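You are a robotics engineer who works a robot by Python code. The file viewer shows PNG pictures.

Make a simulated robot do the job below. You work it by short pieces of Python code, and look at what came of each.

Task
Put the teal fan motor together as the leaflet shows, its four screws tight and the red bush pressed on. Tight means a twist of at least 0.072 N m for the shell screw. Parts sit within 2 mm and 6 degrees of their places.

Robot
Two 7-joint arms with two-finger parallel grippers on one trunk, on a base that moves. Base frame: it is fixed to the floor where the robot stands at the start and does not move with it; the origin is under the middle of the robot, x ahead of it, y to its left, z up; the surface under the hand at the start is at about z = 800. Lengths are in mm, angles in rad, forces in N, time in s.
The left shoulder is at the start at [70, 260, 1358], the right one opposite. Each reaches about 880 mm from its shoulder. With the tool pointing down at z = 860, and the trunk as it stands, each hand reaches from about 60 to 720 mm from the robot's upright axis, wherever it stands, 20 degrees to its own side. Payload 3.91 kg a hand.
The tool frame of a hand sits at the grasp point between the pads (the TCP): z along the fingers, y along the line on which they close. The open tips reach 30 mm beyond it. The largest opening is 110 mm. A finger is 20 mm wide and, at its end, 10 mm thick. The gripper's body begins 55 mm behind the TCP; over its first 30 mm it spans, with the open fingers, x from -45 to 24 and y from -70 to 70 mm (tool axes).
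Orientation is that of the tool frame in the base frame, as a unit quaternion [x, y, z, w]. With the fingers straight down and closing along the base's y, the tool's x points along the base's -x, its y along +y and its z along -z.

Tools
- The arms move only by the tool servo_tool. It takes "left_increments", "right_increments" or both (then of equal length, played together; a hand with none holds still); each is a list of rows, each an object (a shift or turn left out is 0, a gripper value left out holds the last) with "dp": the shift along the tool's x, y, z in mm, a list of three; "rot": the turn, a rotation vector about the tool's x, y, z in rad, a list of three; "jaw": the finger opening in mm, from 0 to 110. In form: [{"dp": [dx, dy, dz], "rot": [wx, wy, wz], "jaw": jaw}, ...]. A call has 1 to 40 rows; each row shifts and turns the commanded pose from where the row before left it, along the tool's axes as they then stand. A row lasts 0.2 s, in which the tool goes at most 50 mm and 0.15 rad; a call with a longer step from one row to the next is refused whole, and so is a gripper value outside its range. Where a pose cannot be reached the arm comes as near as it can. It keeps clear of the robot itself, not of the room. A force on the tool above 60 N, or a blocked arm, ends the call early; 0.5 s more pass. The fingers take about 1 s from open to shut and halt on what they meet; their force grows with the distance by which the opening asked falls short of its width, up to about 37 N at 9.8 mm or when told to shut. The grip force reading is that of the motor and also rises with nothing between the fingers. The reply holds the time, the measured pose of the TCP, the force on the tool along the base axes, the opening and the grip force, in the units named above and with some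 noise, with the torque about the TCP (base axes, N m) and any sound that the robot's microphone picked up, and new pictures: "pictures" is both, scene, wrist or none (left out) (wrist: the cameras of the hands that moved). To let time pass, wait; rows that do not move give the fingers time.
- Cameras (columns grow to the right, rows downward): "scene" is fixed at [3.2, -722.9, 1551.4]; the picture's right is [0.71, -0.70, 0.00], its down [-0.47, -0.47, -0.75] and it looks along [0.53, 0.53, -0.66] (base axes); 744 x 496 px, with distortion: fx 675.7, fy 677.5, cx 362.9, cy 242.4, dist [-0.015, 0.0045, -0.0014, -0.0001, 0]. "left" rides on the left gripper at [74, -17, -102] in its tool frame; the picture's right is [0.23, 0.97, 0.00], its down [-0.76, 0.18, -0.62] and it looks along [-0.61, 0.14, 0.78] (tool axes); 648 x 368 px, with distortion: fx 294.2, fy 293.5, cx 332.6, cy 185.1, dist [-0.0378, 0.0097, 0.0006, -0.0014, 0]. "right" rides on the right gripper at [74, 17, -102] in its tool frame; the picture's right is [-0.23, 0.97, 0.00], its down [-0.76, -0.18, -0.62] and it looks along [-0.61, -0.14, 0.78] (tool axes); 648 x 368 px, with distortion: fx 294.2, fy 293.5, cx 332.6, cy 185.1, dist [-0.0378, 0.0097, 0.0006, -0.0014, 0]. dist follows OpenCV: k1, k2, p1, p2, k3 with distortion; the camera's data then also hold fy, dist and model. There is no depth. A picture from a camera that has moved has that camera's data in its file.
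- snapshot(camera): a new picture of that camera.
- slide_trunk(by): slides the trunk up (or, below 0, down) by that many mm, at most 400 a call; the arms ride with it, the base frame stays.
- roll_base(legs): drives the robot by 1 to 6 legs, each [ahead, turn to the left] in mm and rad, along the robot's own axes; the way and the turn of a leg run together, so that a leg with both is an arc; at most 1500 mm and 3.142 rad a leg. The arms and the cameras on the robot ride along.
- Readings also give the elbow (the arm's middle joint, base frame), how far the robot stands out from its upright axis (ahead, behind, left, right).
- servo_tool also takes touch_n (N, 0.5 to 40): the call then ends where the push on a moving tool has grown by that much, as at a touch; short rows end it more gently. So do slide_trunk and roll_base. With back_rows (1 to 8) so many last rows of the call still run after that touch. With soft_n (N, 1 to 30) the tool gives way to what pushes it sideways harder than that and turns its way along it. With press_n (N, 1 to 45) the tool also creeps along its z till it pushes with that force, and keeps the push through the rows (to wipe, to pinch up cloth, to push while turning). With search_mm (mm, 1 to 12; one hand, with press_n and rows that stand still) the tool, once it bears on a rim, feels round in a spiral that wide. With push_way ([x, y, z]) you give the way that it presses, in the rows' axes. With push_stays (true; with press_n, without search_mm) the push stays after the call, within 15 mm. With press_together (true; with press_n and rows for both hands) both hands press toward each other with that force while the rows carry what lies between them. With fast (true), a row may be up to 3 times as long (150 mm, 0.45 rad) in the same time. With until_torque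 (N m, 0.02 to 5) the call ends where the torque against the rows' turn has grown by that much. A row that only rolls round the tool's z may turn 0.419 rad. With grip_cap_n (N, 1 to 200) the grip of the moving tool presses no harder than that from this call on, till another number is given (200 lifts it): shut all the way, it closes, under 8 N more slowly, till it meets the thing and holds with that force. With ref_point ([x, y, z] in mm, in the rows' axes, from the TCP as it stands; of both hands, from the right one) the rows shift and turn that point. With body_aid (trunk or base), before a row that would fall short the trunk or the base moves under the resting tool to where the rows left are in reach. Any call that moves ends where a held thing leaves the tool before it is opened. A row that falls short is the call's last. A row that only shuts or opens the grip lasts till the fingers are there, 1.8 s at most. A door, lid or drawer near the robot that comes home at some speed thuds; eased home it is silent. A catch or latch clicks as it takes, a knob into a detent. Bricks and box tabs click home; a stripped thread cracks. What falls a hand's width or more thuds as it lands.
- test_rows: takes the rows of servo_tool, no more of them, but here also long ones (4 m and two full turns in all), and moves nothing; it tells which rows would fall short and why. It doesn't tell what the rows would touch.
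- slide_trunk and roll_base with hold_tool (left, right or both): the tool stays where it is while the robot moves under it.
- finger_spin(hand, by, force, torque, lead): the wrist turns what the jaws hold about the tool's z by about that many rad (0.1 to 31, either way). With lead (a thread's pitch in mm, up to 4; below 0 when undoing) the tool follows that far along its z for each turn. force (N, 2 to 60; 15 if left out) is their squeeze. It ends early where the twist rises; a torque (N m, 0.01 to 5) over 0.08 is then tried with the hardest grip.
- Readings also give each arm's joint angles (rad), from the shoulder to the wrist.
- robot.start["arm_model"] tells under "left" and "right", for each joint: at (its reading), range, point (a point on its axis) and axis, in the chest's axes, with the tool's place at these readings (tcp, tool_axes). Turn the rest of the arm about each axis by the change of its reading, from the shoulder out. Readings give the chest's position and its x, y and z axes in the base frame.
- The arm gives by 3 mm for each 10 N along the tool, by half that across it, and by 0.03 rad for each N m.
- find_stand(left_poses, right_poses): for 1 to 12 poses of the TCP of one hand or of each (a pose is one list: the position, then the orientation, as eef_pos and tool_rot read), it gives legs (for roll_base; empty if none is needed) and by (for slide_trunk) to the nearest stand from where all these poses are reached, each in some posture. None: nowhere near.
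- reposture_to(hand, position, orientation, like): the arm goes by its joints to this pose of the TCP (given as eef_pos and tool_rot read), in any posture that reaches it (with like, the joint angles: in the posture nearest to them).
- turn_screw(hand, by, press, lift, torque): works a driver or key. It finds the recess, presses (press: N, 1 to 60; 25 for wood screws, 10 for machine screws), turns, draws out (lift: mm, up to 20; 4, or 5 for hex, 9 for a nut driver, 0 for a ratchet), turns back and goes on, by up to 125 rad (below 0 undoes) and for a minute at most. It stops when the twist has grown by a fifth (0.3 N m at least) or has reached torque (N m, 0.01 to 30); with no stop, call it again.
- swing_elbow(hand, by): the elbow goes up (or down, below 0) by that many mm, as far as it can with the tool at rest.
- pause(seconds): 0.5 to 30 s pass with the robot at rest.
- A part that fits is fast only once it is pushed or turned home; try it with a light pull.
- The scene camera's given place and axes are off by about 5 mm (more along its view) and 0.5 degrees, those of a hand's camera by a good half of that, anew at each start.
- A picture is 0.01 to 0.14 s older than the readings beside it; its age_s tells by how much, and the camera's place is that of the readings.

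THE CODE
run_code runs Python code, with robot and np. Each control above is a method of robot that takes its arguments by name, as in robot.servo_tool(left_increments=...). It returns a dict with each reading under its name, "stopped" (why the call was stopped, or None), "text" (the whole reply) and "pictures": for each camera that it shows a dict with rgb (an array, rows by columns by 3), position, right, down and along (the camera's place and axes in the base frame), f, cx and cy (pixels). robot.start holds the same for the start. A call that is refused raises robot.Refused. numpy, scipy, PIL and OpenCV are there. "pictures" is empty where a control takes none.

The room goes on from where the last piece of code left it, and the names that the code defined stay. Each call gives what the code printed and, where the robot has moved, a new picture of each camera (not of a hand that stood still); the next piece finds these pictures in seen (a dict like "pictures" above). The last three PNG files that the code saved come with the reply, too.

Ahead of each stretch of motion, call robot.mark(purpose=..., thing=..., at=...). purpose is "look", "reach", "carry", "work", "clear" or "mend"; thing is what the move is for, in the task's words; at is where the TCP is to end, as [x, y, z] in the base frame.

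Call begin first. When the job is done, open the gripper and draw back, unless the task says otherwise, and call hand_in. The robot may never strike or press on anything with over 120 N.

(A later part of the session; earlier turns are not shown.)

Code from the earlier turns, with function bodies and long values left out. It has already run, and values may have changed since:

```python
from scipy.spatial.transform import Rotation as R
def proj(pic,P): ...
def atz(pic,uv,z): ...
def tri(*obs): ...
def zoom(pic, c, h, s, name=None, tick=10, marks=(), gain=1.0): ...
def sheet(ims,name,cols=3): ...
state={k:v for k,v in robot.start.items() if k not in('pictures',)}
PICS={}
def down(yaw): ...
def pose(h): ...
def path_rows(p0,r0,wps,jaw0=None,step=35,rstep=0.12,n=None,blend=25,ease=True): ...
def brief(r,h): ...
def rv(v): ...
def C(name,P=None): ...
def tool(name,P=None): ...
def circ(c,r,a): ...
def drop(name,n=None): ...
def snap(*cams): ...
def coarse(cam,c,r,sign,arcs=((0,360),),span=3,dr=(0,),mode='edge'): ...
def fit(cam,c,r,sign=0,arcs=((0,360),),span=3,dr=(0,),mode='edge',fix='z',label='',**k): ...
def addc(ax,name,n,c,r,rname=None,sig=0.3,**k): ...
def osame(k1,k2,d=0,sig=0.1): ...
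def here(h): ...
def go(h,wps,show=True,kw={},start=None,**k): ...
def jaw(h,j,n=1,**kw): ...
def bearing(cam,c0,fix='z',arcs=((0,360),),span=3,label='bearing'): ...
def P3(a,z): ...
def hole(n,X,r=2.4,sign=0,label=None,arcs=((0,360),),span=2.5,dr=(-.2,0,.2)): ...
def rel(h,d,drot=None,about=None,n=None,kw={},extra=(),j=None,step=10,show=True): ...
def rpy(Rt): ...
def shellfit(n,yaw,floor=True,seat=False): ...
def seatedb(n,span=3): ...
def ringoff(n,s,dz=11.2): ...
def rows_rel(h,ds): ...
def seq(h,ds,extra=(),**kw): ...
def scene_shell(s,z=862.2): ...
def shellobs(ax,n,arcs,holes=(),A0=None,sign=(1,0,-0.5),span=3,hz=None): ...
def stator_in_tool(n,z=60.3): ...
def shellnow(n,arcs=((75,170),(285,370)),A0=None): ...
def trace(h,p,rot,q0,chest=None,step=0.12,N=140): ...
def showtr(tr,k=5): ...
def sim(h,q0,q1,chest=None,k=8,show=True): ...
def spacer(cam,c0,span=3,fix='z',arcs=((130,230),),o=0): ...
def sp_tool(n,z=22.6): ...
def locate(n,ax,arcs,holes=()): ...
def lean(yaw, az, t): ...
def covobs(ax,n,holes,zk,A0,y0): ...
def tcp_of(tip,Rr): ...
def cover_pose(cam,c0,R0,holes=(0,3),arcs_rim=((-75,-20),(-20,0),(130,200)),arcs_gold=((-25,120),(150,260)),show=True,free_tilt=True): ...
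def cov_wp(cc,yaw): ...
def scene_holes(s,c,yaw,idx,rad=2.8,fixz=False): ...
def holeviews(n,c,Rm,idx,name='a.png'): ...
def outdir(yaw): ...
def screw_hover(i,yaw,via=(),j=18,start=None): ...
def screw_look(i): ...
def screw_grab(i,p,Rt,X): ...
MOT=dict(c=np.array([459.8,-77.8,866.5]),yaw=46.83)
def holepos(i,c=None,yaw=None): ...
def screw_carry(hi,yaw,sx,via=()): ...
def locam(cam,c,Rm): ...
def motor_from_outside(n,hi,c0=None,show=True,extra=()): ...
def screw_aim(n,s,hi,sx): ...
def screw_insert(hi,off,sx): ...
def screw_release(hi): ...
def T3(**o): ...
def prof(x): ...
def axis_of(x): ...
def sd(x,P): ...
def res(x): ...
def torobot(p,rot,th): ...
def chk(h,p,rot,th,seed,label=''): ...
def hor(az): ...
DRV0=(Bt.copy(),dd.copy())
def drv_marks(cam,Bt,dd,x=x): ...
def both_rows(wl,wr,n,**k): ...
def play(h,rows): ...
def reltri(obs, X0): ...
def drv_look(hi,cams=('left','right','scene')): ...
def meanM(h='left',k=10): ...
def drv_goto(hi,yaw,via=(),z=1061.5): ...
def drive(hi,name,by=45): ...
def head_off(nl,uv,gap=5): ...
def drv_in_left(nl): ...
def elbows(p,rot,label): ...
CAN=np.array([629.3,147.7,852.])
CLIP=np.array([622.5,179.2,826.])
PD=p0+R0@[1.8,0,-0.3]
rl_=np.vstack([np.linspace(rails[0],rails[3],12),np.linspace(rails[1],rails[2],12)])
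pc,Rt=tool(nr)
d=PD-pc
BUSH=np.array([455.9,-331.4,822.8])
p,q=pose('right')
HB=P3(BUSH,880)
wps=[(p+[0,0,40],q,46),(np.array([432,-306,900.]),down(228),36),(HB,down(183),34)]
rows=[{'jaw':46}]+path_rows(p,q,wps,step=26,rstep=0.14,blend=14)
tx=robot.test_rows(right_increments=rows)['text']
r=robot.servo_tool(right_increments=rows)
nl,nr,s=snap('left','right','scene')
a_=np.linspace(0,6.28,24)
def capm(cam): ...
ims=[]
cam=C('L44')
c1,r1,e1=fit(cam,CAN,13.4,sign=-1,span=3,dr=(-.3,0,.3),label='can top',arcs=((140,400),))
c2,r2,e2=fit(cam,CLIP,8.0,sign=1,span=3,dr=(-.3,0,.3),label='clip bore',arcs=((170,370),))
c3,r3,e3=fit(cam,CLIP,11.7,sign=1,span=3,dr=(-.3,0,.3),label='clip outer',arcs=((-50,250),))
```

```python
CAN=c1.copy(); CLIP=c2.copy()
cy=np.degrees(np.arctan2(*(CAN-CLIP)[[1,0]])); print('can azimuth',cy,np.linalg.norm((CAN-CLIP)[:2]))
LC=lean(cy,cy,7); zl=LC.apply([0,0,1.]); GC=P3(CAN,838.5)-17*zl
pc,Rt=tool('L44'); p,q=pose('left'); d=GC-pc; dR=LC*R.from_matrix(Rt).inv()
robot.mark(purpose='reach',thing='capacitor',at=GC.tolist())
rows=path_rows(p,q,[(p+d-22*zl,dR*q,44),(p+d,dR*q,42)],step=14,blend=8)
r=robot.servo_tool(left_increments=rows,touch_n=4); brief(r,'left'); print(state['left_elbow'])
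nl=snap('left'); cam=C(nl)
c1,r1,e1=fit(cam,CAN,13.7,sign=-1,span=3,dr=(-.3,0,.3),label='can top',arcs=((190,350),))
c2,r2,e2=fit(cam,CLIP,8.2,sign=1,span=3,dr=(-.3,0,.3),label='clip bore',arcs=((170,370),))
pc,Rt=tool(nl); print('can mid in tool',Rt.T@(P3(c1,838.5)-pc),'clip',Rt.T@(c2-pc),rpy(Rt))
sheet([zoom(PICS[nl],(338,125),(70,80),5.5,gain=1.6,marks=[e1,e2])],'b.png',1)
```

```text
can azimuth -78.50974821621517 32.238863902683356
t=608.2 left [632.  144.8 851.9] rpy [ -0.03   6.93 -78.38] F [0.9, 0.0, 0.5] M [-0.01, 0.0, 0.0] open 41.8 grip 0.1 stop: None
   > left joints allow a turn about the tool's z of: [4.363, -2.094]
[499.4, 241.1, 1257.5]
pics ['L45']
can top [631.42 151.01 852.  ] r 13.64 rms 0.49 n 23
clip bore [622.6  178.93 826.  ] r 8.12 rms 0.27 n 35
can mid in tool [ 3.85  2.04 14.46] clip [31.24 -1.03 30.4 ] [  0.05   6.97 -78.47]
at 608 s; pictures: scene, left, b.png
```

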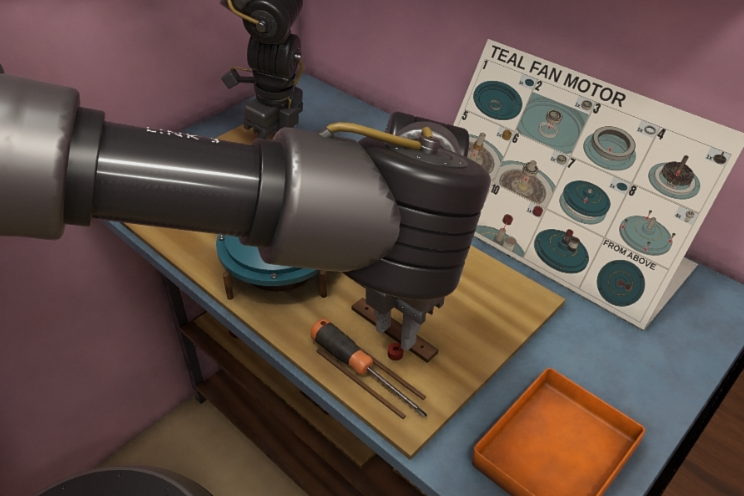

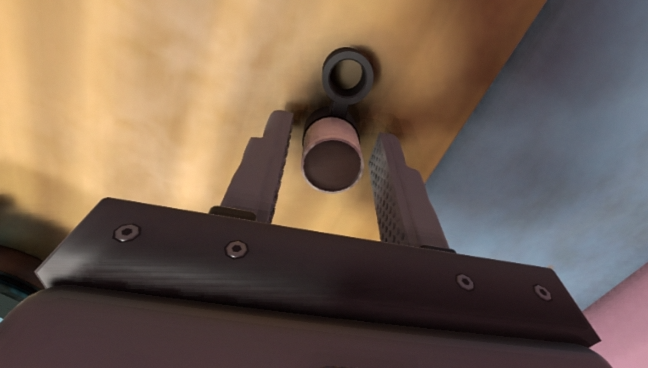

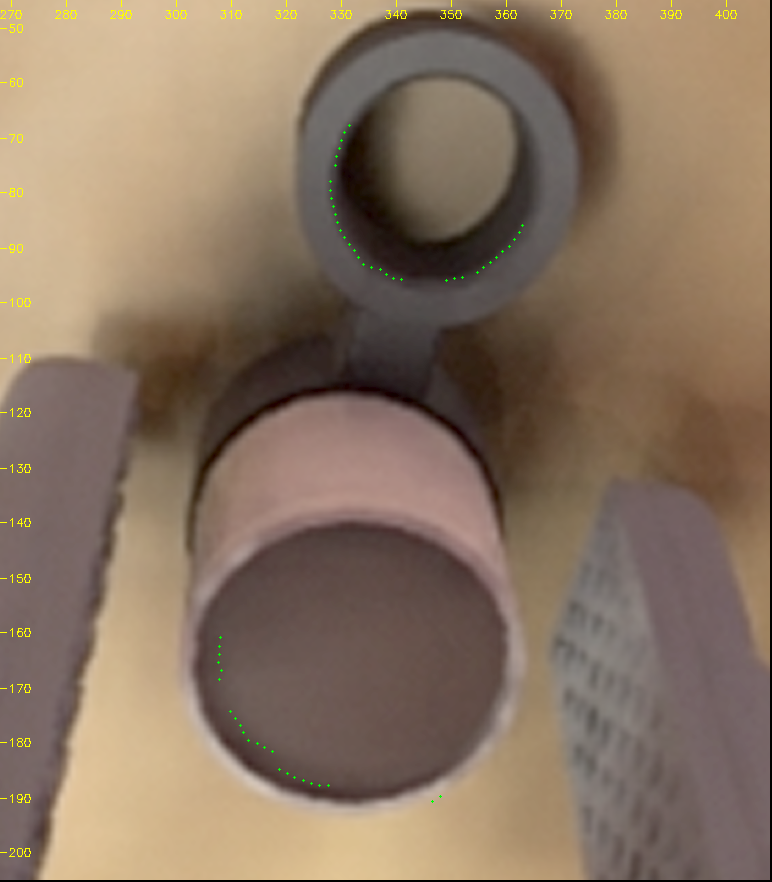

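```python
cA,rA,eA=fit(C('L44'),CAN,12.3,sign=1,span=2,dr=(-.3,0,.3),label='inner rim L44')
cB,rB,eB=fit(cam,CAN+[-1,-1,0],12.3,sign=1,span=3,dr=(-.3,0,.3),label='inner rim L45')
print(tri((C('L44'),proj(C('L44'),cA)),(cam,proj(cam,cB))))
print('tool',pc,'can mid in tool',Rt.T@(P3(cB,838.5)-pc),'clip',Rt.T@(c2-pc))
sheet([zoom(PICS[nl],(338,125),(70,80),5.5,gain=1.6,marks=[eB,proj(cam,circ(P3(cB,822),14.3,a_))])],'b.png',1)
```

```text
inner rim L44 [630.14 148.17 852.  ] r 12.34 rms 0.17 n 86
inner rim L45 [628.88 148.23 852.  ] r 12.23 rms 0.14 n 107
(array([630.02, 147.27, 849.58]), [array([-0.96, -0.07]), array([1.33, 0.08])])
tool [630.52 145.13 852.38] can mid in tool [ 1.66 -1.   14.19] clip [31.24 -1.03 30.4 ]
at 608 s; pictures: b.png
```

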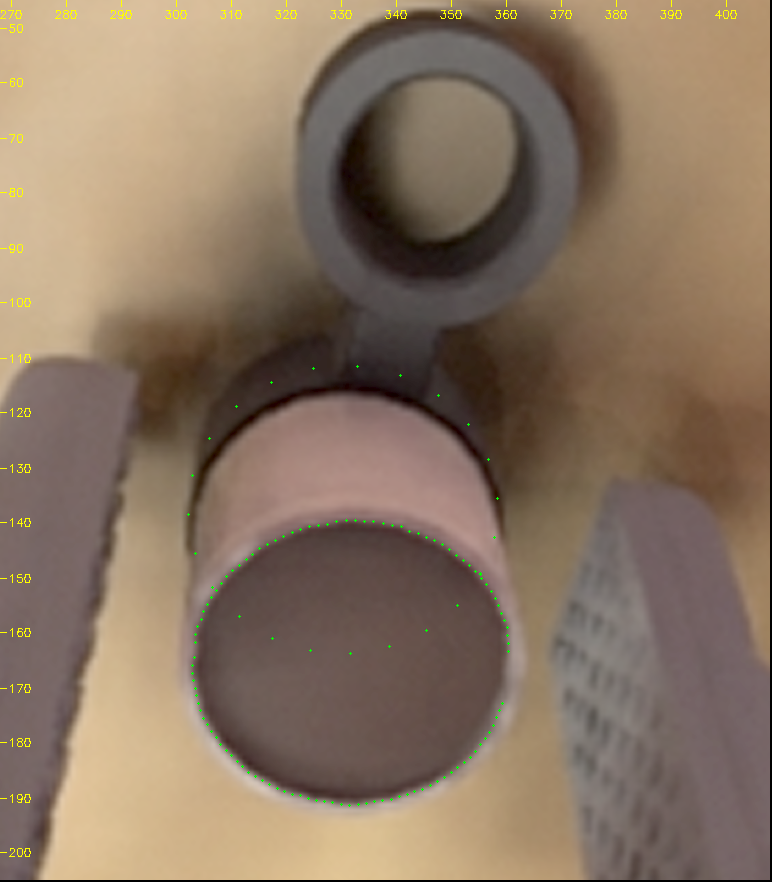

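```python
r=robot.servo_tool(left_increments=[{'dp':[0.6,-0.9,-5.0],'jaw':34},{'jaw':0}],grip_cap_n=25); brief(r,'left')
nl=snap('left'); cam=C(nl); pc,Rt=tool(nl)
cB,rB,eB=fit(cam,CAN+[-1,0,0],12.3,sign=1,span=3,dr=(-.3,0,.3),label='inner rim')
c2,r2,e2=fit(cam,CLIP,8.2,sign=1,span=3,dr=(-.3,0,.3),label='clip bore',arcs=((170,370),))
c4,r4,e4=fit(cam,c2,8.2,sign=-1,span=1,dr=(-.3,0,.3),label='clip bore far',arcs=((50,130),))
CAP=dict(can=Rt.T@(cB-pc),clip=Rt.T@(c2-pc),up=Rt.T@[0,0,1.],n=nl,z=pc[2]); print(CAP,rpy(Rt))
sheet([zoom(PICS[nl],(338,120),(70,80),5.5,gain=1.6,marks=[eB,proj(cam,circ(c2,8.2,a_)),proj(cam,circ(c2,11.5,a_)),proj(cam,circ(P3(c2,811),8.2,a_))])],'b.png',1)
```

```text
t=609.4 left [630.7 145.1 858.4] rpy [  0.04   6.84 -78.37] F [-1.3, 0.3, 1.3] M [-0.03, -0.03, 0.03] open 25.7 grip 22.4 stop: None
   > left joints allow a turn about the tool's z of: [4.538, -2.094]
pics ['L46']
inner rim [629.08 148.15 852.  ] r 12.27 rms 0.14 n 94
clip bore [622.68 179.5  826.  ] r 8.31 rms 0.33 n 39
clip bore far [622.7  181.17 826.  ] r 6.24 rms 0.17 n 13
{'can': array([ 2.03, -0.01,  6.92]), 'clip': array([30.6 , -0.  , 36.65]), 'up': array([ 0.12,  0.  , -0.99]), 'n': 'L46', 'z': np.float64(858.6150533279337)} [  0.09   7.05 -78.38]
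at 609 s; pictures: scene, left, b.png
```

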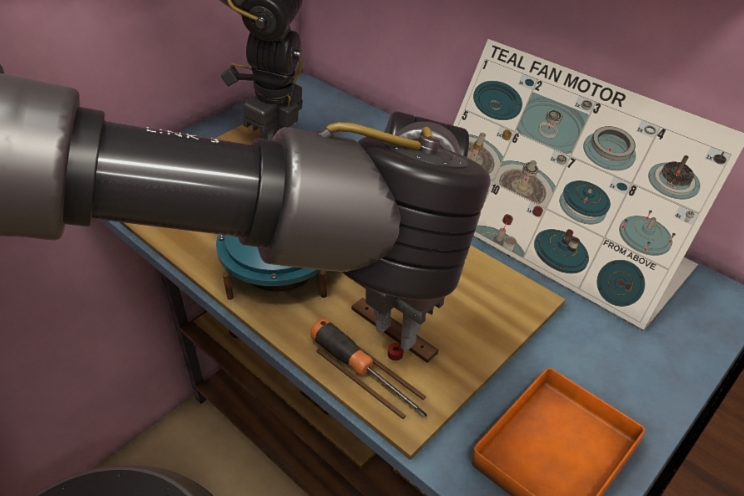

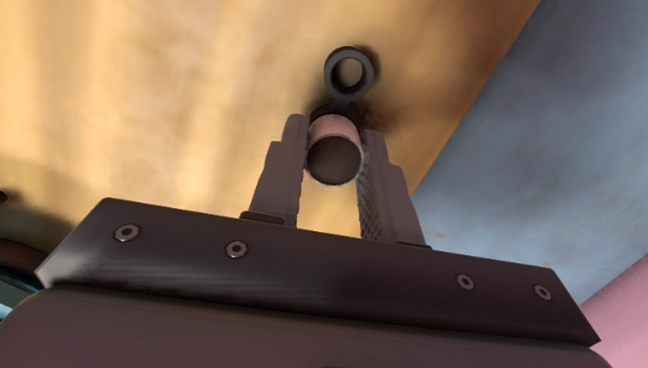

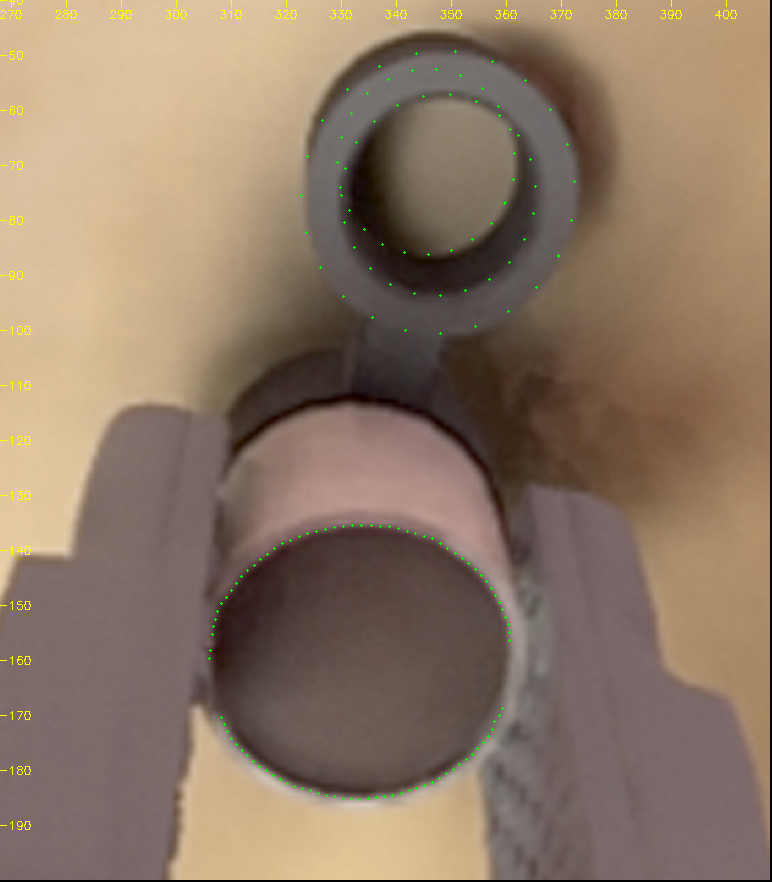

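```python
SH=np.array([459.8,-77.9,945.]); CAZ=-88.2
cb=CAP['clip']-15*CAP['up']
p,q=pose('left'); pc,Rt=tool(CAP['n'])
cy=np.degrees(np.arctan2(*(Rt@(CAP['can']-CAP['clip']))[[1,0]])); print('can azimuth now',cy)
RP=R.from_euler('z',CAZ-cy,degrees=True)*R.from_matrix(Rt)
T=SH+[0,0,8]-RP.apply(cb); print(T)
wps=[(p+[0,0,35],q),(np.array([585,80,965.]),q),(T+[35,50,18],RP),(T+[0,0,14],RP),(T,RP)]
rows=path_rows(p,q,wps,step=30,blend=14)
tx=robot.test_rows(left_increments=rows)['text']; print(len(rows),tx); assert 'fall short' not in tx
robot.mark(purpose='carry',thing='capacitor onto the shaft',at=(T+[0,0,-51]).tolist())
r=robot.servo_tool(left_increments=rows); brief(r,'left'); print(state['left_joint angles'],state['left_elbow'])
nl,s=snap('left','scene'); cam=C(nl); pc,Rt=tool(nl)
hd=np.array([holepos(i)+[0,0,3.2] for i in range(4)])
sheet([zoom(PICS[nl],(345,85),(45,45),9,gain=1.8,marks=[proj(cam,circ(SH,7.5,a_)),proj(cam,circ(pc+Rt@cb,8.2,a_)),proj(cam,circ(pc+Rt@CAP['clip'],8.2,a_))]),zoom(PICS[nl],(335,90),(150,90),3.5,gain=1.4,marks=[proj(cam,hd),proj(cam,circ(P3(SH,901.4),22.2,a_))])],'a.png',2)
```

```text
can azimuth now -78.47179810599489
[ 460.9  -112.75 1000.62]
16 every row is in reach
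t=613.1 left [ 457.9 -113.3 1000.7] rpy [  0.18   7.22 -88.45] F [0.4, 0.3, -0.6] M [0.0, 0.01, -0.01] open 25.7 grip 22.1 stop: None
   > left joints allow a turn about the tool's z of: [5.061, -1.047]
[1.635, -0.133, -2.04, 1.494, -1.218, 0.138, 1.902] [474.2, 67.9, 1370.6]
pics ['L47', 'S69']
at 613 s; pictures: scene, left
```

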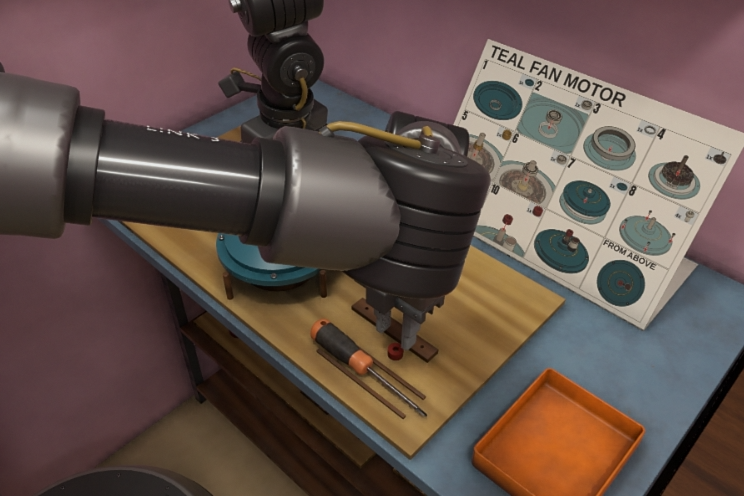

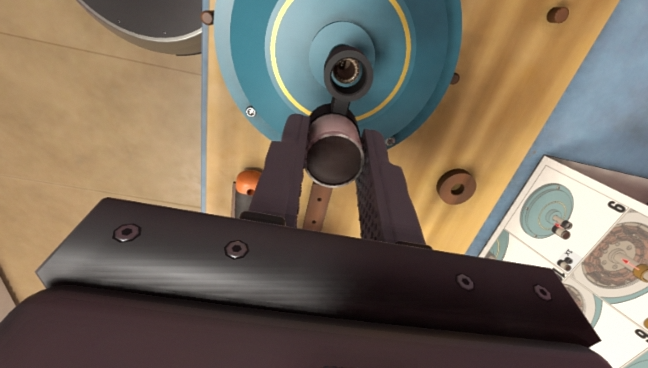

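```python
sheet([zoom(PICS[nl],(347,72),(30,30),14,gain=2.0,marks=[proj(cam,circ(SH,7.5,a_)),proj(cam,circ(SH,5,a_[::2])),proj(cam,circ(pc+Rt@cb,8.2,a_))],tick=5),zoom(PICS[nl],(335,85),(130,85),3.8,gain=1.4,marks=[proj(cam,hd),proj(cam,circ(P3(SH,901.4),22.2,a_))])],'a.png',2)
print(MOT)
print('clip bottom',pc+Rt@cb)
```

```text
{'c': array([459.8, -77.8, 866.5]), 'yaw': 46.83}
clip bottom [457.98 -77.43 954.12]
at 613 s; pictures: a.png
```

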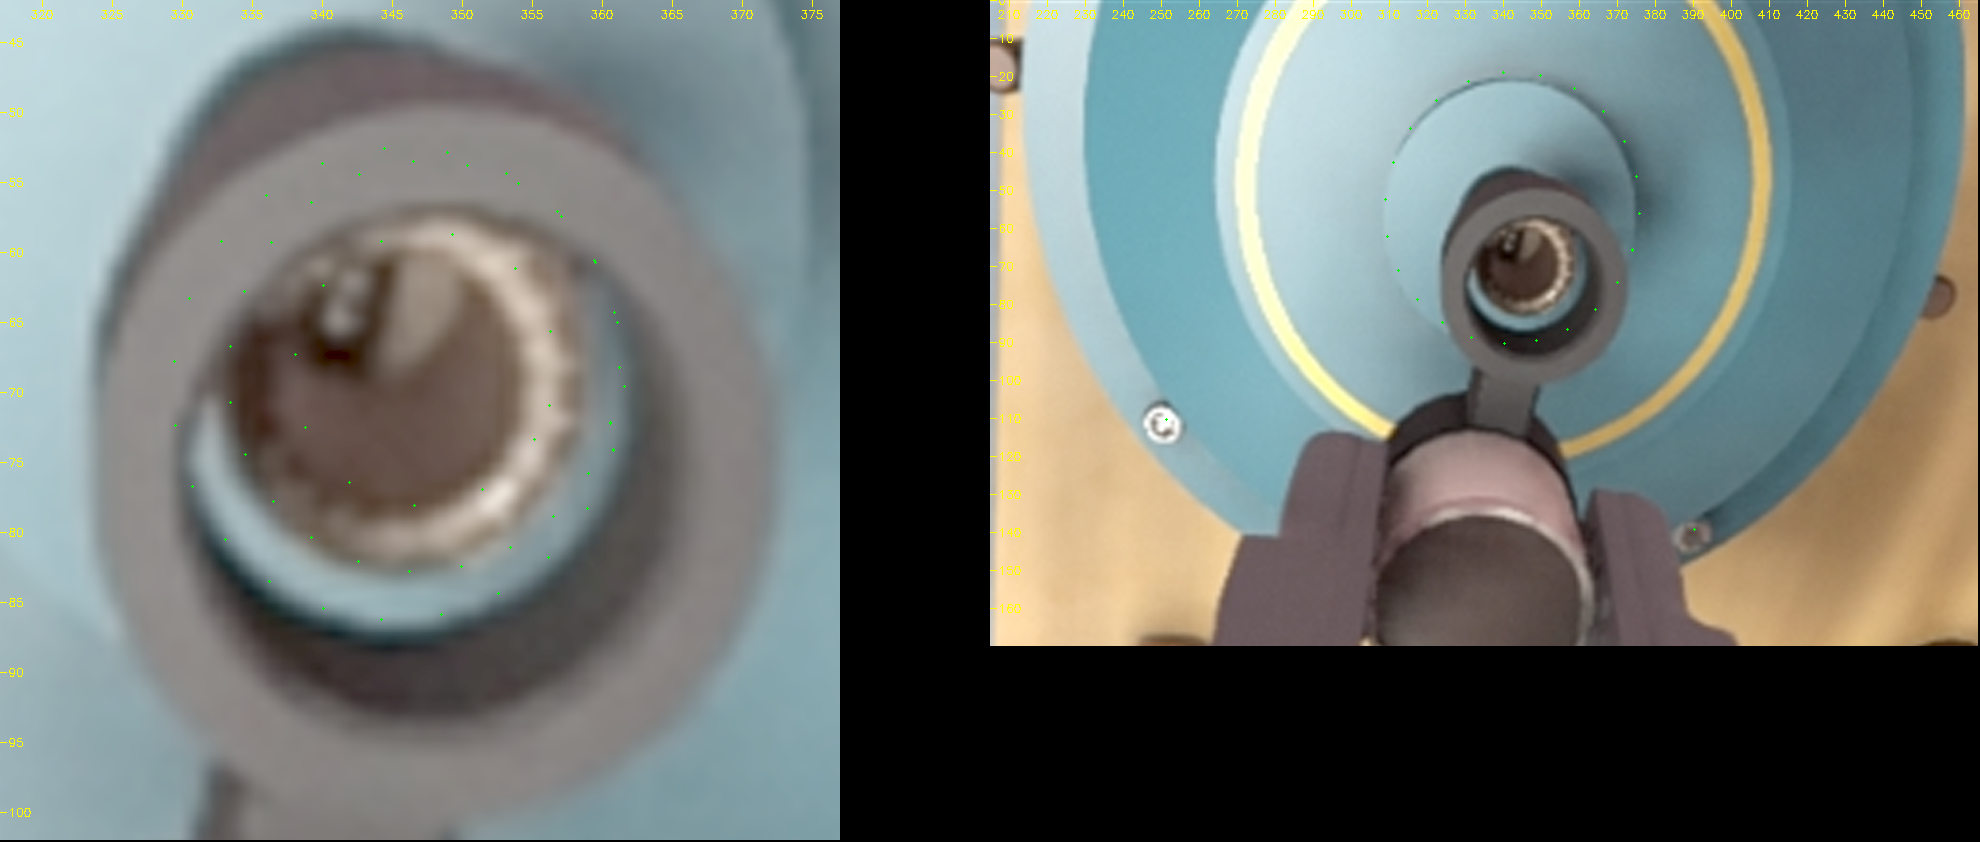

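```python
def cap_aim(nl,show=True):
    cam=C(nl); pc,Rt=tool(nl); CB=pc+Rt@cb
    cs,rs,es=fit(cam,SH+[-1,-0.8,0],7.4,sign=1,span=2,dr=(-.2,0,.2),label='shaft rim',arcs=((215,290),),thr=2)
    cs2,rs2,es2=fit(cam,cs,5.2,sign=1,span=1.5,dr=(-.3,0,.3),label='shaft bore',arcs=((240,420),),thr=2)
    ck,rk,ek=fit(cam,CB,8.2,sign=-1,span=1.5,dr=(-.2,0,.2),label='clip lower rim',arcs=((200,345),),thr=2)
    print('clip model',CB)
    if show: sheet([zoom(PICS[nl],(347,72),(30,30),14,gain=2.0,marks=[es,es2,ek,proj(cam,circ(cs2,7.5,a_))],tick=5)],'a.png',1)
    return cs,cs2,ck,CB
cs,cs2,ck,CB=cap_aim(nl)
A=atz(cam,np.array([250.6,111.6]),869.7); B=atz(cam,np.array([390,141.4]),869.7); print(A,B,np.linalg.norm(A-B),'screw line',np.degrees(np.arctan2(*(B-A)[[1,0]])))
print('can azimuth',np.degrees(np.arctan2(*(Rt@(CAP['can']-CAP['clip']))[[1,0]])))
```

```text
shaft rim [459.48 -78.1  945.  ] r 7.76 rms 0.10 n 13
shaft bore [458.9  -78.77 945.  ] r 5.06 rms 0.13 n 19
clip lower rim [458.35 -77.87 954.12] r 7.88 rms 0.11 n 26
clip model [457.98 -77.43 954.12]
[ 400.5  -141.85  869.7 ] [ 523.01 -138.65  869.7 ] 122.54959697640996 screw line 1.4964728843201138
can azimuth -88.46749971991622
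at 613 s; pictures: a.png
```

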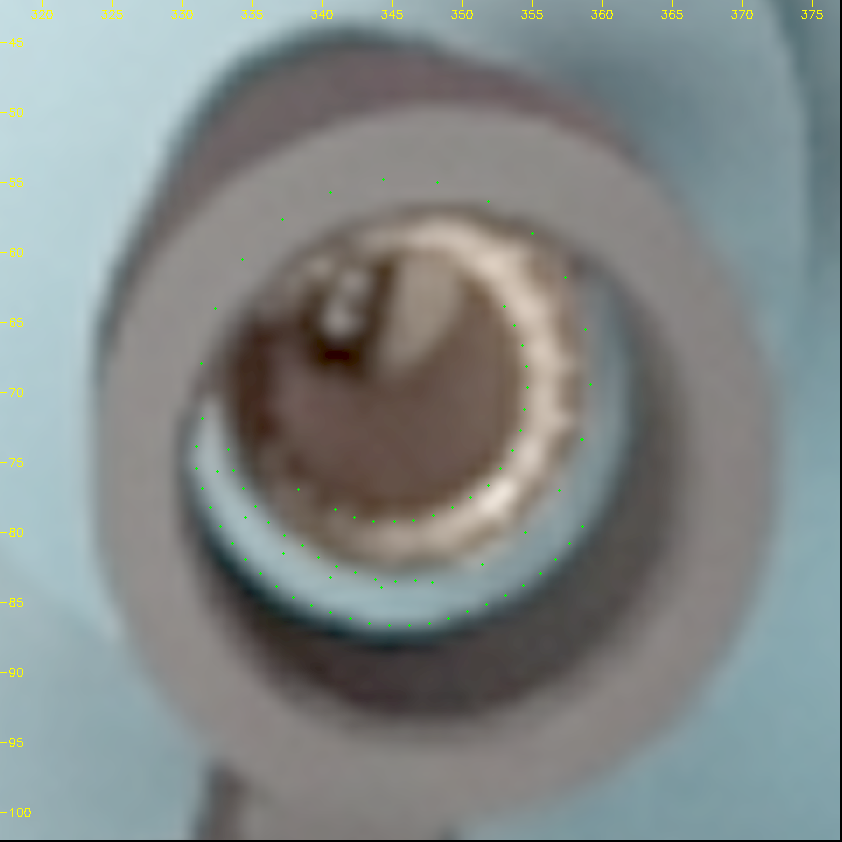

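```python
rel('left',(1.05,-0.85,-6.3),n=2)
nl=snap('left'); cs,cs2,ck,CB=cap_aim(nl)
```

```text
t=614.0 left [ 459.  -113.9  993. ] rpy [  0.18   7.22 -88.45] F [-0.6, 0.1, -0.2] M [0.02, 0.0, 0.01] open 25.7 grip 21.3 stop: None
   > left joints allow a turn about the tool's z of: [5.061, -1.222]
   moved [ 1.1 -0.6 -7.7]
pics ['L48']
shaft rim [458.25 -79.07 945.  ] r 5.51 rms 0.17 n 9
shaft bore [458.35 -79.65 945.  ] r 4.93 rms 0.13 n 21
clip lower rim [458.55 -80.63 946.23] r 7.80 rms 0.10 n 26
clip model [458.19 -80.12 946.23]
at 614 s; pictures: scene, left, a.png
```

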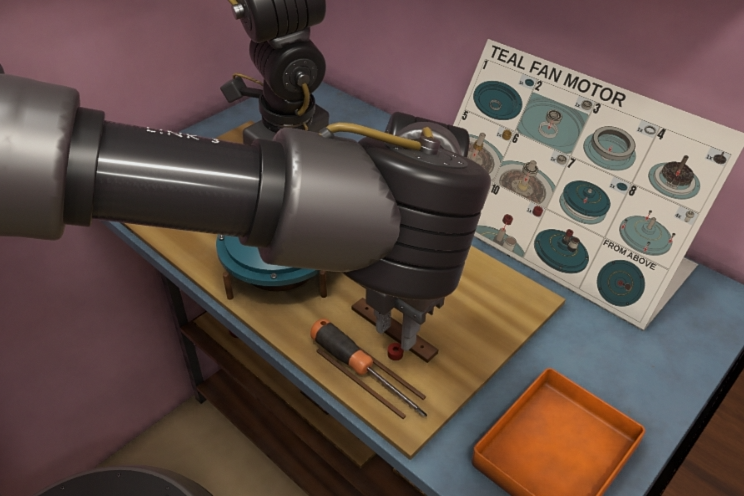

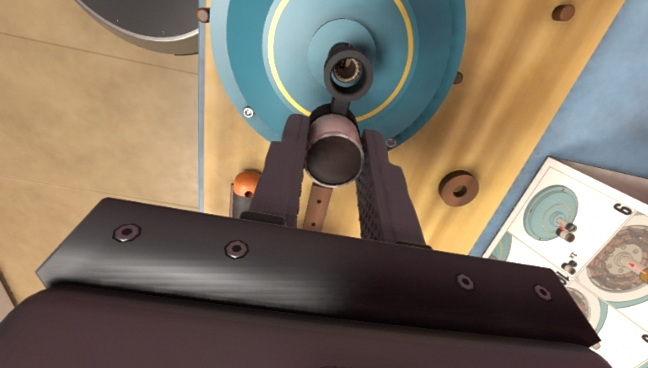

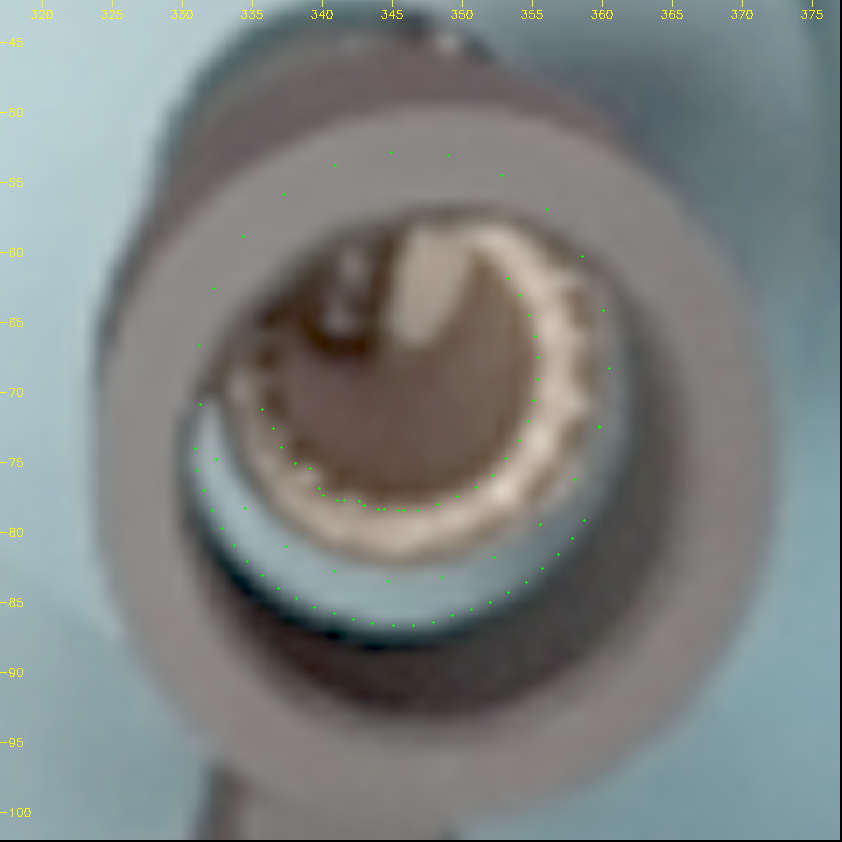

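```python
r=seq('left',[(0.05,0.7,0),(0,0,-1.5),(0,0,-1.5),(0,0,-2),(0,0,-3)]+[(0,0,-5)]*6+[(0,0,-3)]+[(0,0,-1.5)]*7,touch_n=4)
nl,s=snap('left','scene'); cam=C(nl); pc,Rt=tool(nl); print('clip bottom',pc+Rt@cb,rpy(Rt))
sheet([zoom(PICS[nl],(345,100),(70,75),5.5,gain=1.8,marks=[proj(cam,circ(pc+Rt@CAP['clip'],11.5,a_)),proj(cam,circ(pc+Rt@CAP['can'],12.3,a_)),proj(cam,circ(P3(pc+Rt@cb,901.4),22.2,a_))])],'a.png',1)
```

```text
t=617.9 left [ 459.7 -112.8  950.1] rpy [  0.03   7.21 -88.21] F [-0.5, -0.4, -0.3] M [-0.01, 0.0, 0.0] open 25.7 grip 21.4 stop: stopped in row 17 (left hand): the force on the tool changed by as much as was asked; the commanded pose now lies on the row's line, as far along as the tool got
   > left joints allow a turn about the tool's z of: [5.061, -1.222]
   > stopped in row 17 (left hand): the force on the tool changed by as much as was asked; the commanded pose now lies on the row's line, as far along as the tool got
   moved [  0.7   1.1 -42.9]
pics ['L49', 'S70']
clip bottom [458.67 -77.76 900.55] [  0.02   7.35 -88.36]
at 618 s; pictures: scene, left, a.png
```

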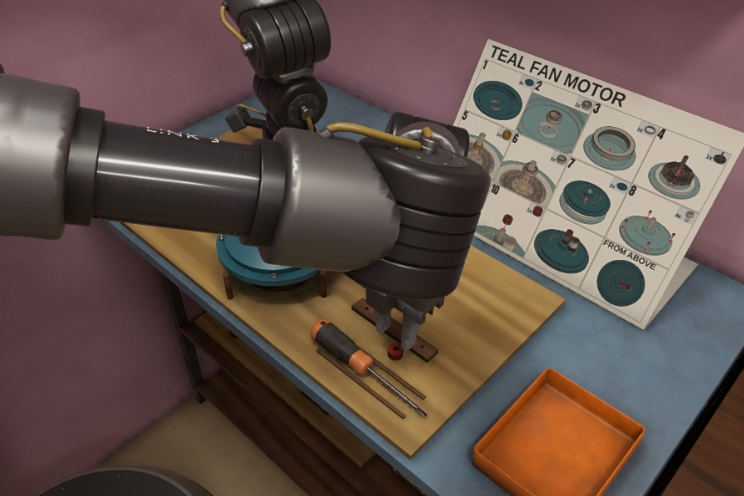

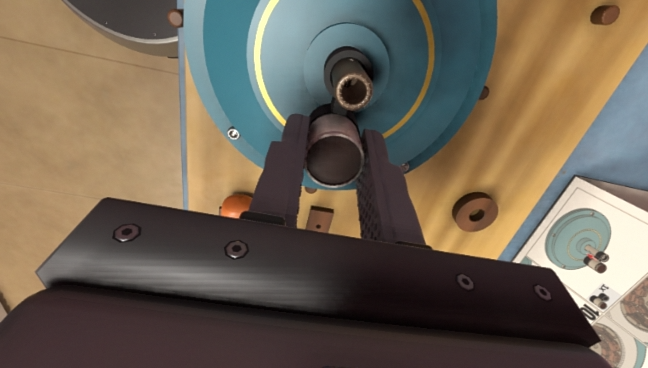

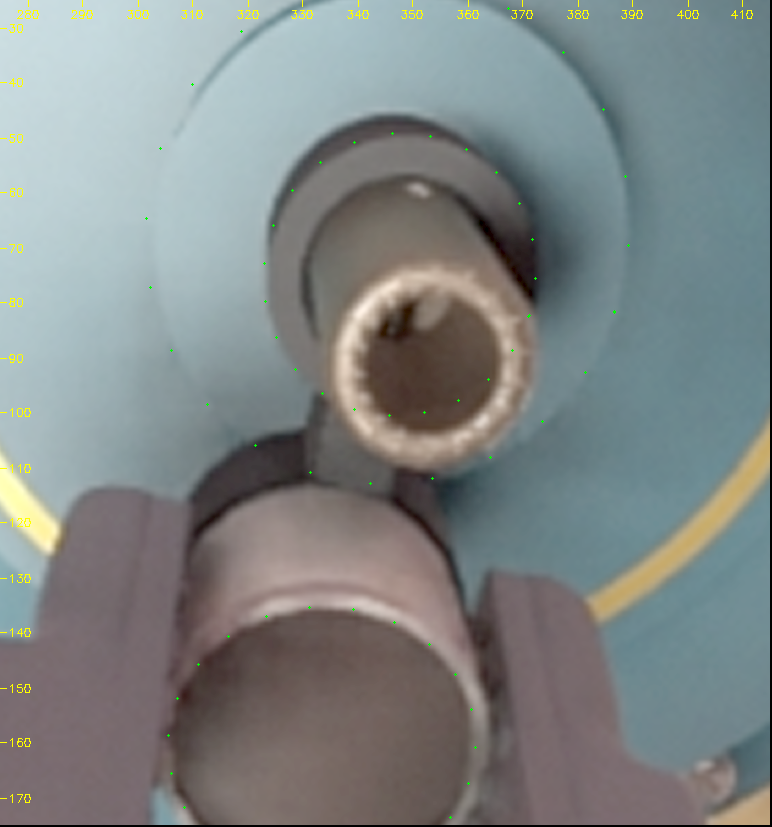

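```python
robot.mark(purpose='clear',thing='capacitor',at=(pose('left')[0]+[0,0,60]).tolist())
r=robot.servo_tool(left_increments=[{'jaw':42},{'jaw':42}],grip_cap_n=200); brief(r,'left')
nl=snap('left'); cam=C(nl); pc,Rt=tool(nl)
cB,rB,eB=fit(cam,pc+Rt@CAP['can'],12.3,sign=1,span=3,dr=(-.3,0,.3),label='can inner rim'); print('before',pc+Rt@CAP['can'])
cs2,rs2,es2=fit(cam,SH+[-1,-0.5,0],5.0,sign=1,span=2,dr=(-.3,0,.3),label='shaft bore',thr=2)
print('can azimuth',np.degrees(np.arctan2(*(cB-cs2)[[1,0]])),np.linalg.norm((cB-cs2)[:2]))
sheet([zoom(PICS[nl],(345,110),(70,85),5,gain=1.8,marks=[proj(cam,circ(pc+Rt@CAP['clip'],11.5,a_)),eB,es2])],'a.png',1)
```

```text
t=618.6 left [ 459.8 -113.   949.9] rpy [  0.03   7.21 -88.21] F [0.2, 0.6, 0.1] M [0.03, -0.02, -0.03] open 41.8 grip 0.0 stop: None
   > left joints allow a turn about the tool's z of: [5.061, -1.222]
pics ['L50']
can inner rim [ 459.5  -111.89  941.27] r 12.09 rms 0.36 n 107
before [ 459.77 -110.14  941.27]
shaft bore [458.53 -77.87 945.  ] r 4.98 rms 0.23 n 43
can azimuth -88.36627075975349 34.040121707743765
at 619 s; pictures: scene, left, a.png
```

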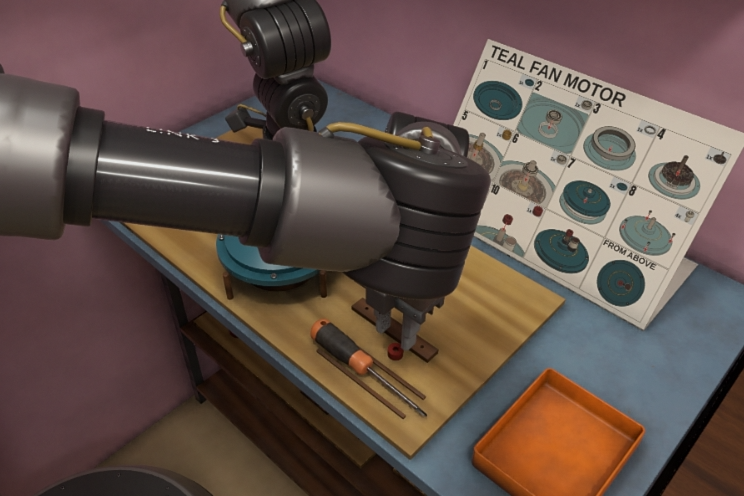

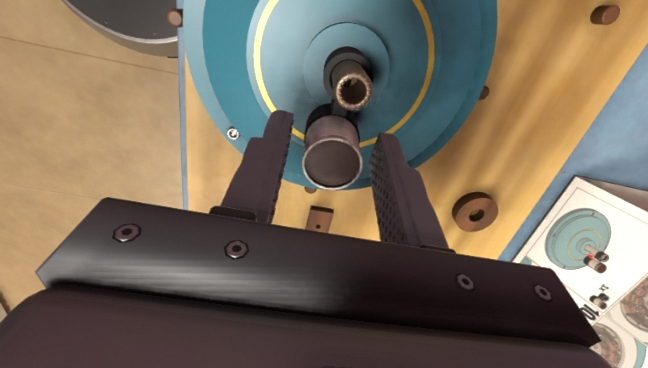

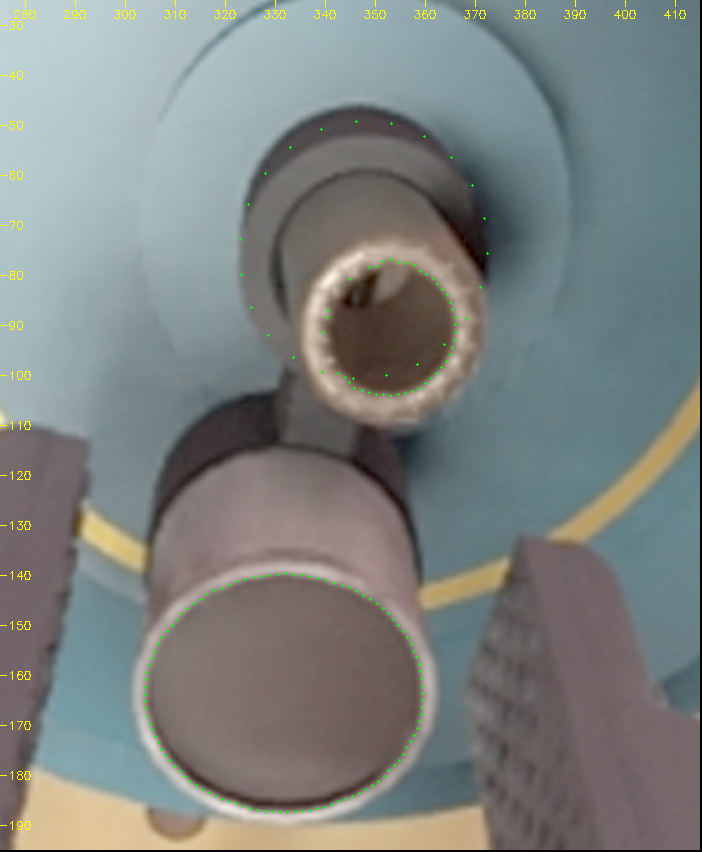

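```python
nr=snap('right'); cam=C(nr); pc,Rt=tool(nr)
cb1,rb1,eb1=fit(cam,BUSH,11.1,sign=(-1,1,1),span=3,dr=(-.3,0,.3),label='bush top',arcs=((100,260),))
cb2,rb2,eb2=fit(cam,cb1,3.85,sign=(1,0,0),span=2,dr=(-.3,0,.3),label='bush hole')
BU=cb2.copy()
pl,ql=pose('left'); pr,qr=pose('right')
d=P3(BU,849)-pc
LPARK=np.array([600,90,1070.])
wl=[(pl+[0,-5,48],ql,42),(pl+[40,45,95],ql,56),(LPARK,ql,56)]
rl=path_rows(pl,ql,wl,step=32,blend=18); rr=path_rows(pr,qr,[(pr+d*[1,1,0.5],down(182),34),(pr+d,down(182),34)],step=12,blend=6)
n=max(len(rl),len(rr)); rr=[{}]*(n-len(rr))+rr
a=dict(left_increments=rl,right_increments=rr); tx=robot.test_rows(**a)['text']; print(n,tx); assert 'fall short' not in tx
robot.mark(purpose='reach',thing='red bush (left hand draws back from the capacitor)',at=P3(BU,842.5).tolist())
r=robot.servo_tool(**a); brief(r,'left'); brief(r,'right'); print(state['left_elbow'])
nr=snap('right'); cam=C(nr); pc,Rt=tool(nr)
cb1,rb1,eb1=fit(cam,BU,11.1,sign=(-1,1,1),span=3,dr=(-.3,0,.3),label='bush top',arcs=((100,260),))
cb2,rb2,eb2=fit(cam,cb1,3.85,sign=(1,0,0),span=2,dr=(-.3,0,.3),label='bush hole')
print('bush in tool',Rt.T@(cb2-pc),pc)
sheet([zoom(PICS[nr],(336,135),(60,45),8,gain=1.5,marks=[eb1,eb2,proj(cam,circ(P3(cb2,811),11.1,a_))])],'a.png',1)
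```

```text
pics ['R81']
bush top [ 457.04 -330.84  822.8 ] r 10.80 rms 0.07 n 34
bush hole [ 457.1  -331.09  822.8 ] r 4.15 rms 0.16 n 29
12 every row is in reach
t=621.5 left [ 600.3   90.8 1068.5] rpy [  0.19   7.22 -88.28] F [-0.3, 1.2, 0.6] M [0.02, 0.0, -0.03] open 55.6 grip 0.0 stop: None
   > left joints allow a turn about the tool's z of: [4.538, -1.571]
   > right joints allow a turn about the tool's z of: [4.189, -2.443]
t=621.5 right [ 456.7 -331.8  851.4] rpy [   0.12    0.11 -177.71] F [-0.4, -0.5, -0.4] M [0.02, 0.03, -0.02] open 33.8 grip 0.0 stop: None
   > left joints allow a turn about the tool's z of: [4.538, -1.571]
   > right joints allow a turn about the tool's z of: [4.189, -2.443]
[503.5, 253.7, 1423.8]
pics ['R82']
bush top [ 457.28 -330.97  822.8 ] r 10.92 rms 0.06 n 38
bush hole [ 457.38 -331.3   822.8 ] r 4.20 rms 0.31 n 33
bush in tool [-0.94  0.71 27.76] [ 458.23 -330.49  850.56]
at 622 s; pictures: scene, right, left, a.png
```

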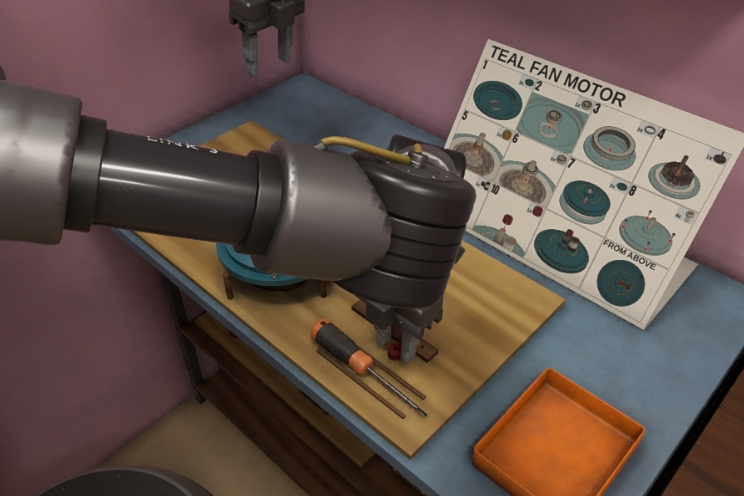

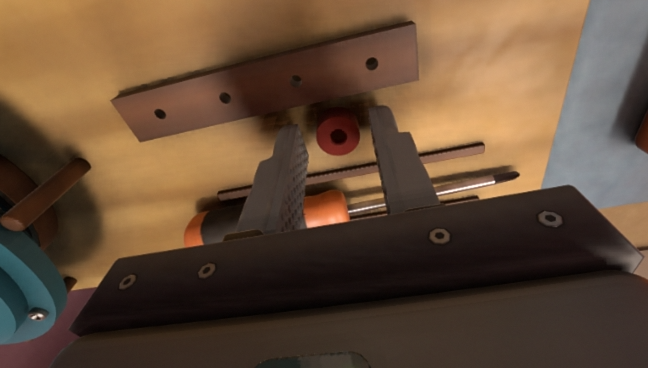

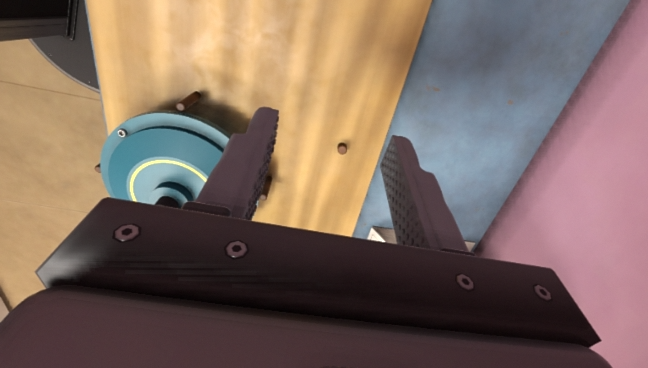

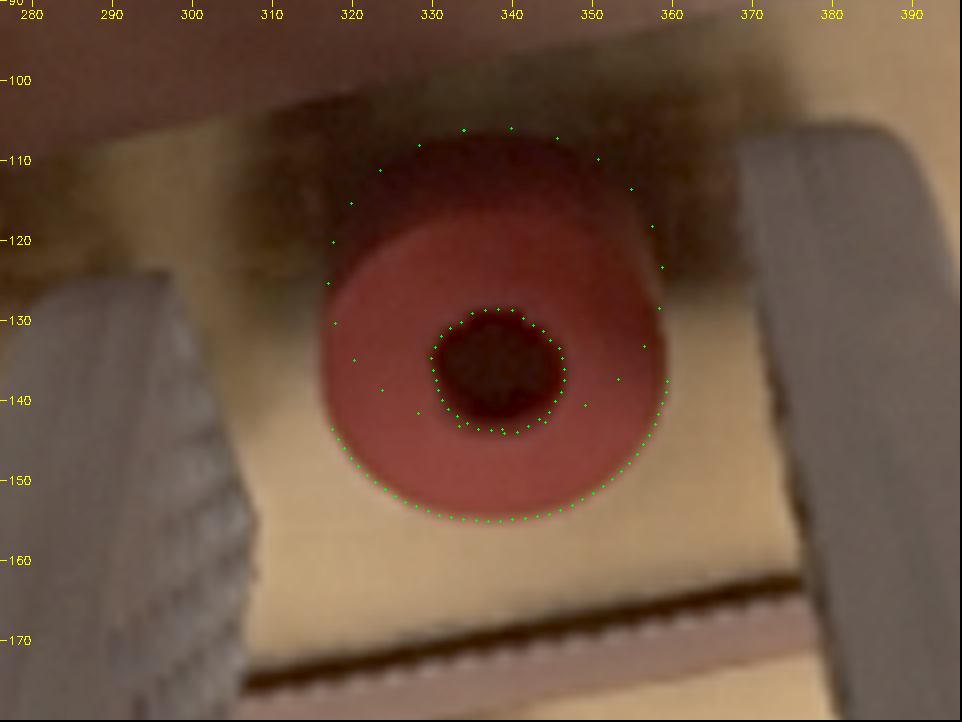

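```python
rows=[{'dp':[-0.7,0.5,3.0],'jaw':30},{'dp':[0,0,2.5]},{'dp':[0,0,1.8]}]
r=robot.servo_tool(right_increments=rows,touch_n=3); brief(r,'right')
nr=snap('right'); cam=C(nr); pc,Rt=tool(nr)
cb1,rb1,eb1=fit(cam,cb1,11.0,sign=(-1,1,1),span=3,dr=(-.3,0,.3),label='bush top',arcs=((100,260),))
t=Rt.T@(cb1-pc); print('bush in tool',t,pc)
if abs(t[0])<2 and abs(t[1])<1.5:
    r=jaw('right',0)
    nr=snap('right'); cam=C(nr); pc,Rt=tool(nr)
    cb1,rb1,eb1=fit(cam,cb1,11.0,sign=(-1,1,1),span=2,dr=(-.3,0,.3),label='bush top',arcs=((125,235),))
    cb2,rb2,eb2=fit(cam,cb1,4.1,sign=(1,0,0),span=2,dr=(-.3,0,.3),label='bush hole')
    print('bush in tool',Rt.T@(cb1-pc),Rt.T@(cb2-pc),pc)
sheet([zoom(PICS[nr],(336,138),(60,45),8,gain=1.5,marks=[eb1,eb2,proj(cam,circ(P3(cb2,811),11.1,a_))])],'a.png',1)
```

```text
t=622.5 right [ 455.5 -333.1  842.1] rpy [   0.11   -0.   -177.71] F [0.5, -0.4, -0.4] M [0.02, 0.0, 0.01] open 29.6 grip 0.0 stop: None
   > right joints allow a turn about the tool's z of: [4.189, -2.443]
pics ['R83']
bush top [ 457.05 -330.44  822.8 ] r 10.78 rms 0.08 n 40
bush in tool [ 0.15 -0.72 19.39] [ 456.88 -331.13  842.19]
t=623.2 right [ 455.7 -333.1  841.8] rpy [   0.11   -0.   -177.71] F [0.2, 0.0, 0.3] M [0.03, -0.01, 0.0] open 20.6 grip 37.1 stop: None
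   > right joints allow a turn about the tool's z of: [4.189, -2.443]
pics ['R84']
bush top [ 456.75 -331.16  822.8 ] r 10.77 rms 0.09 n 27
bush hole [ 457.23 -331.65  822.8 ] r 4.16 rms 0.34 n 32
bush in tool [-0.34 -0.02 19.21] [ 0.11  0.49 19.21] [ 457.06 -331.13  842.01]
at 623 s; pictures: scene, right, a.png
```

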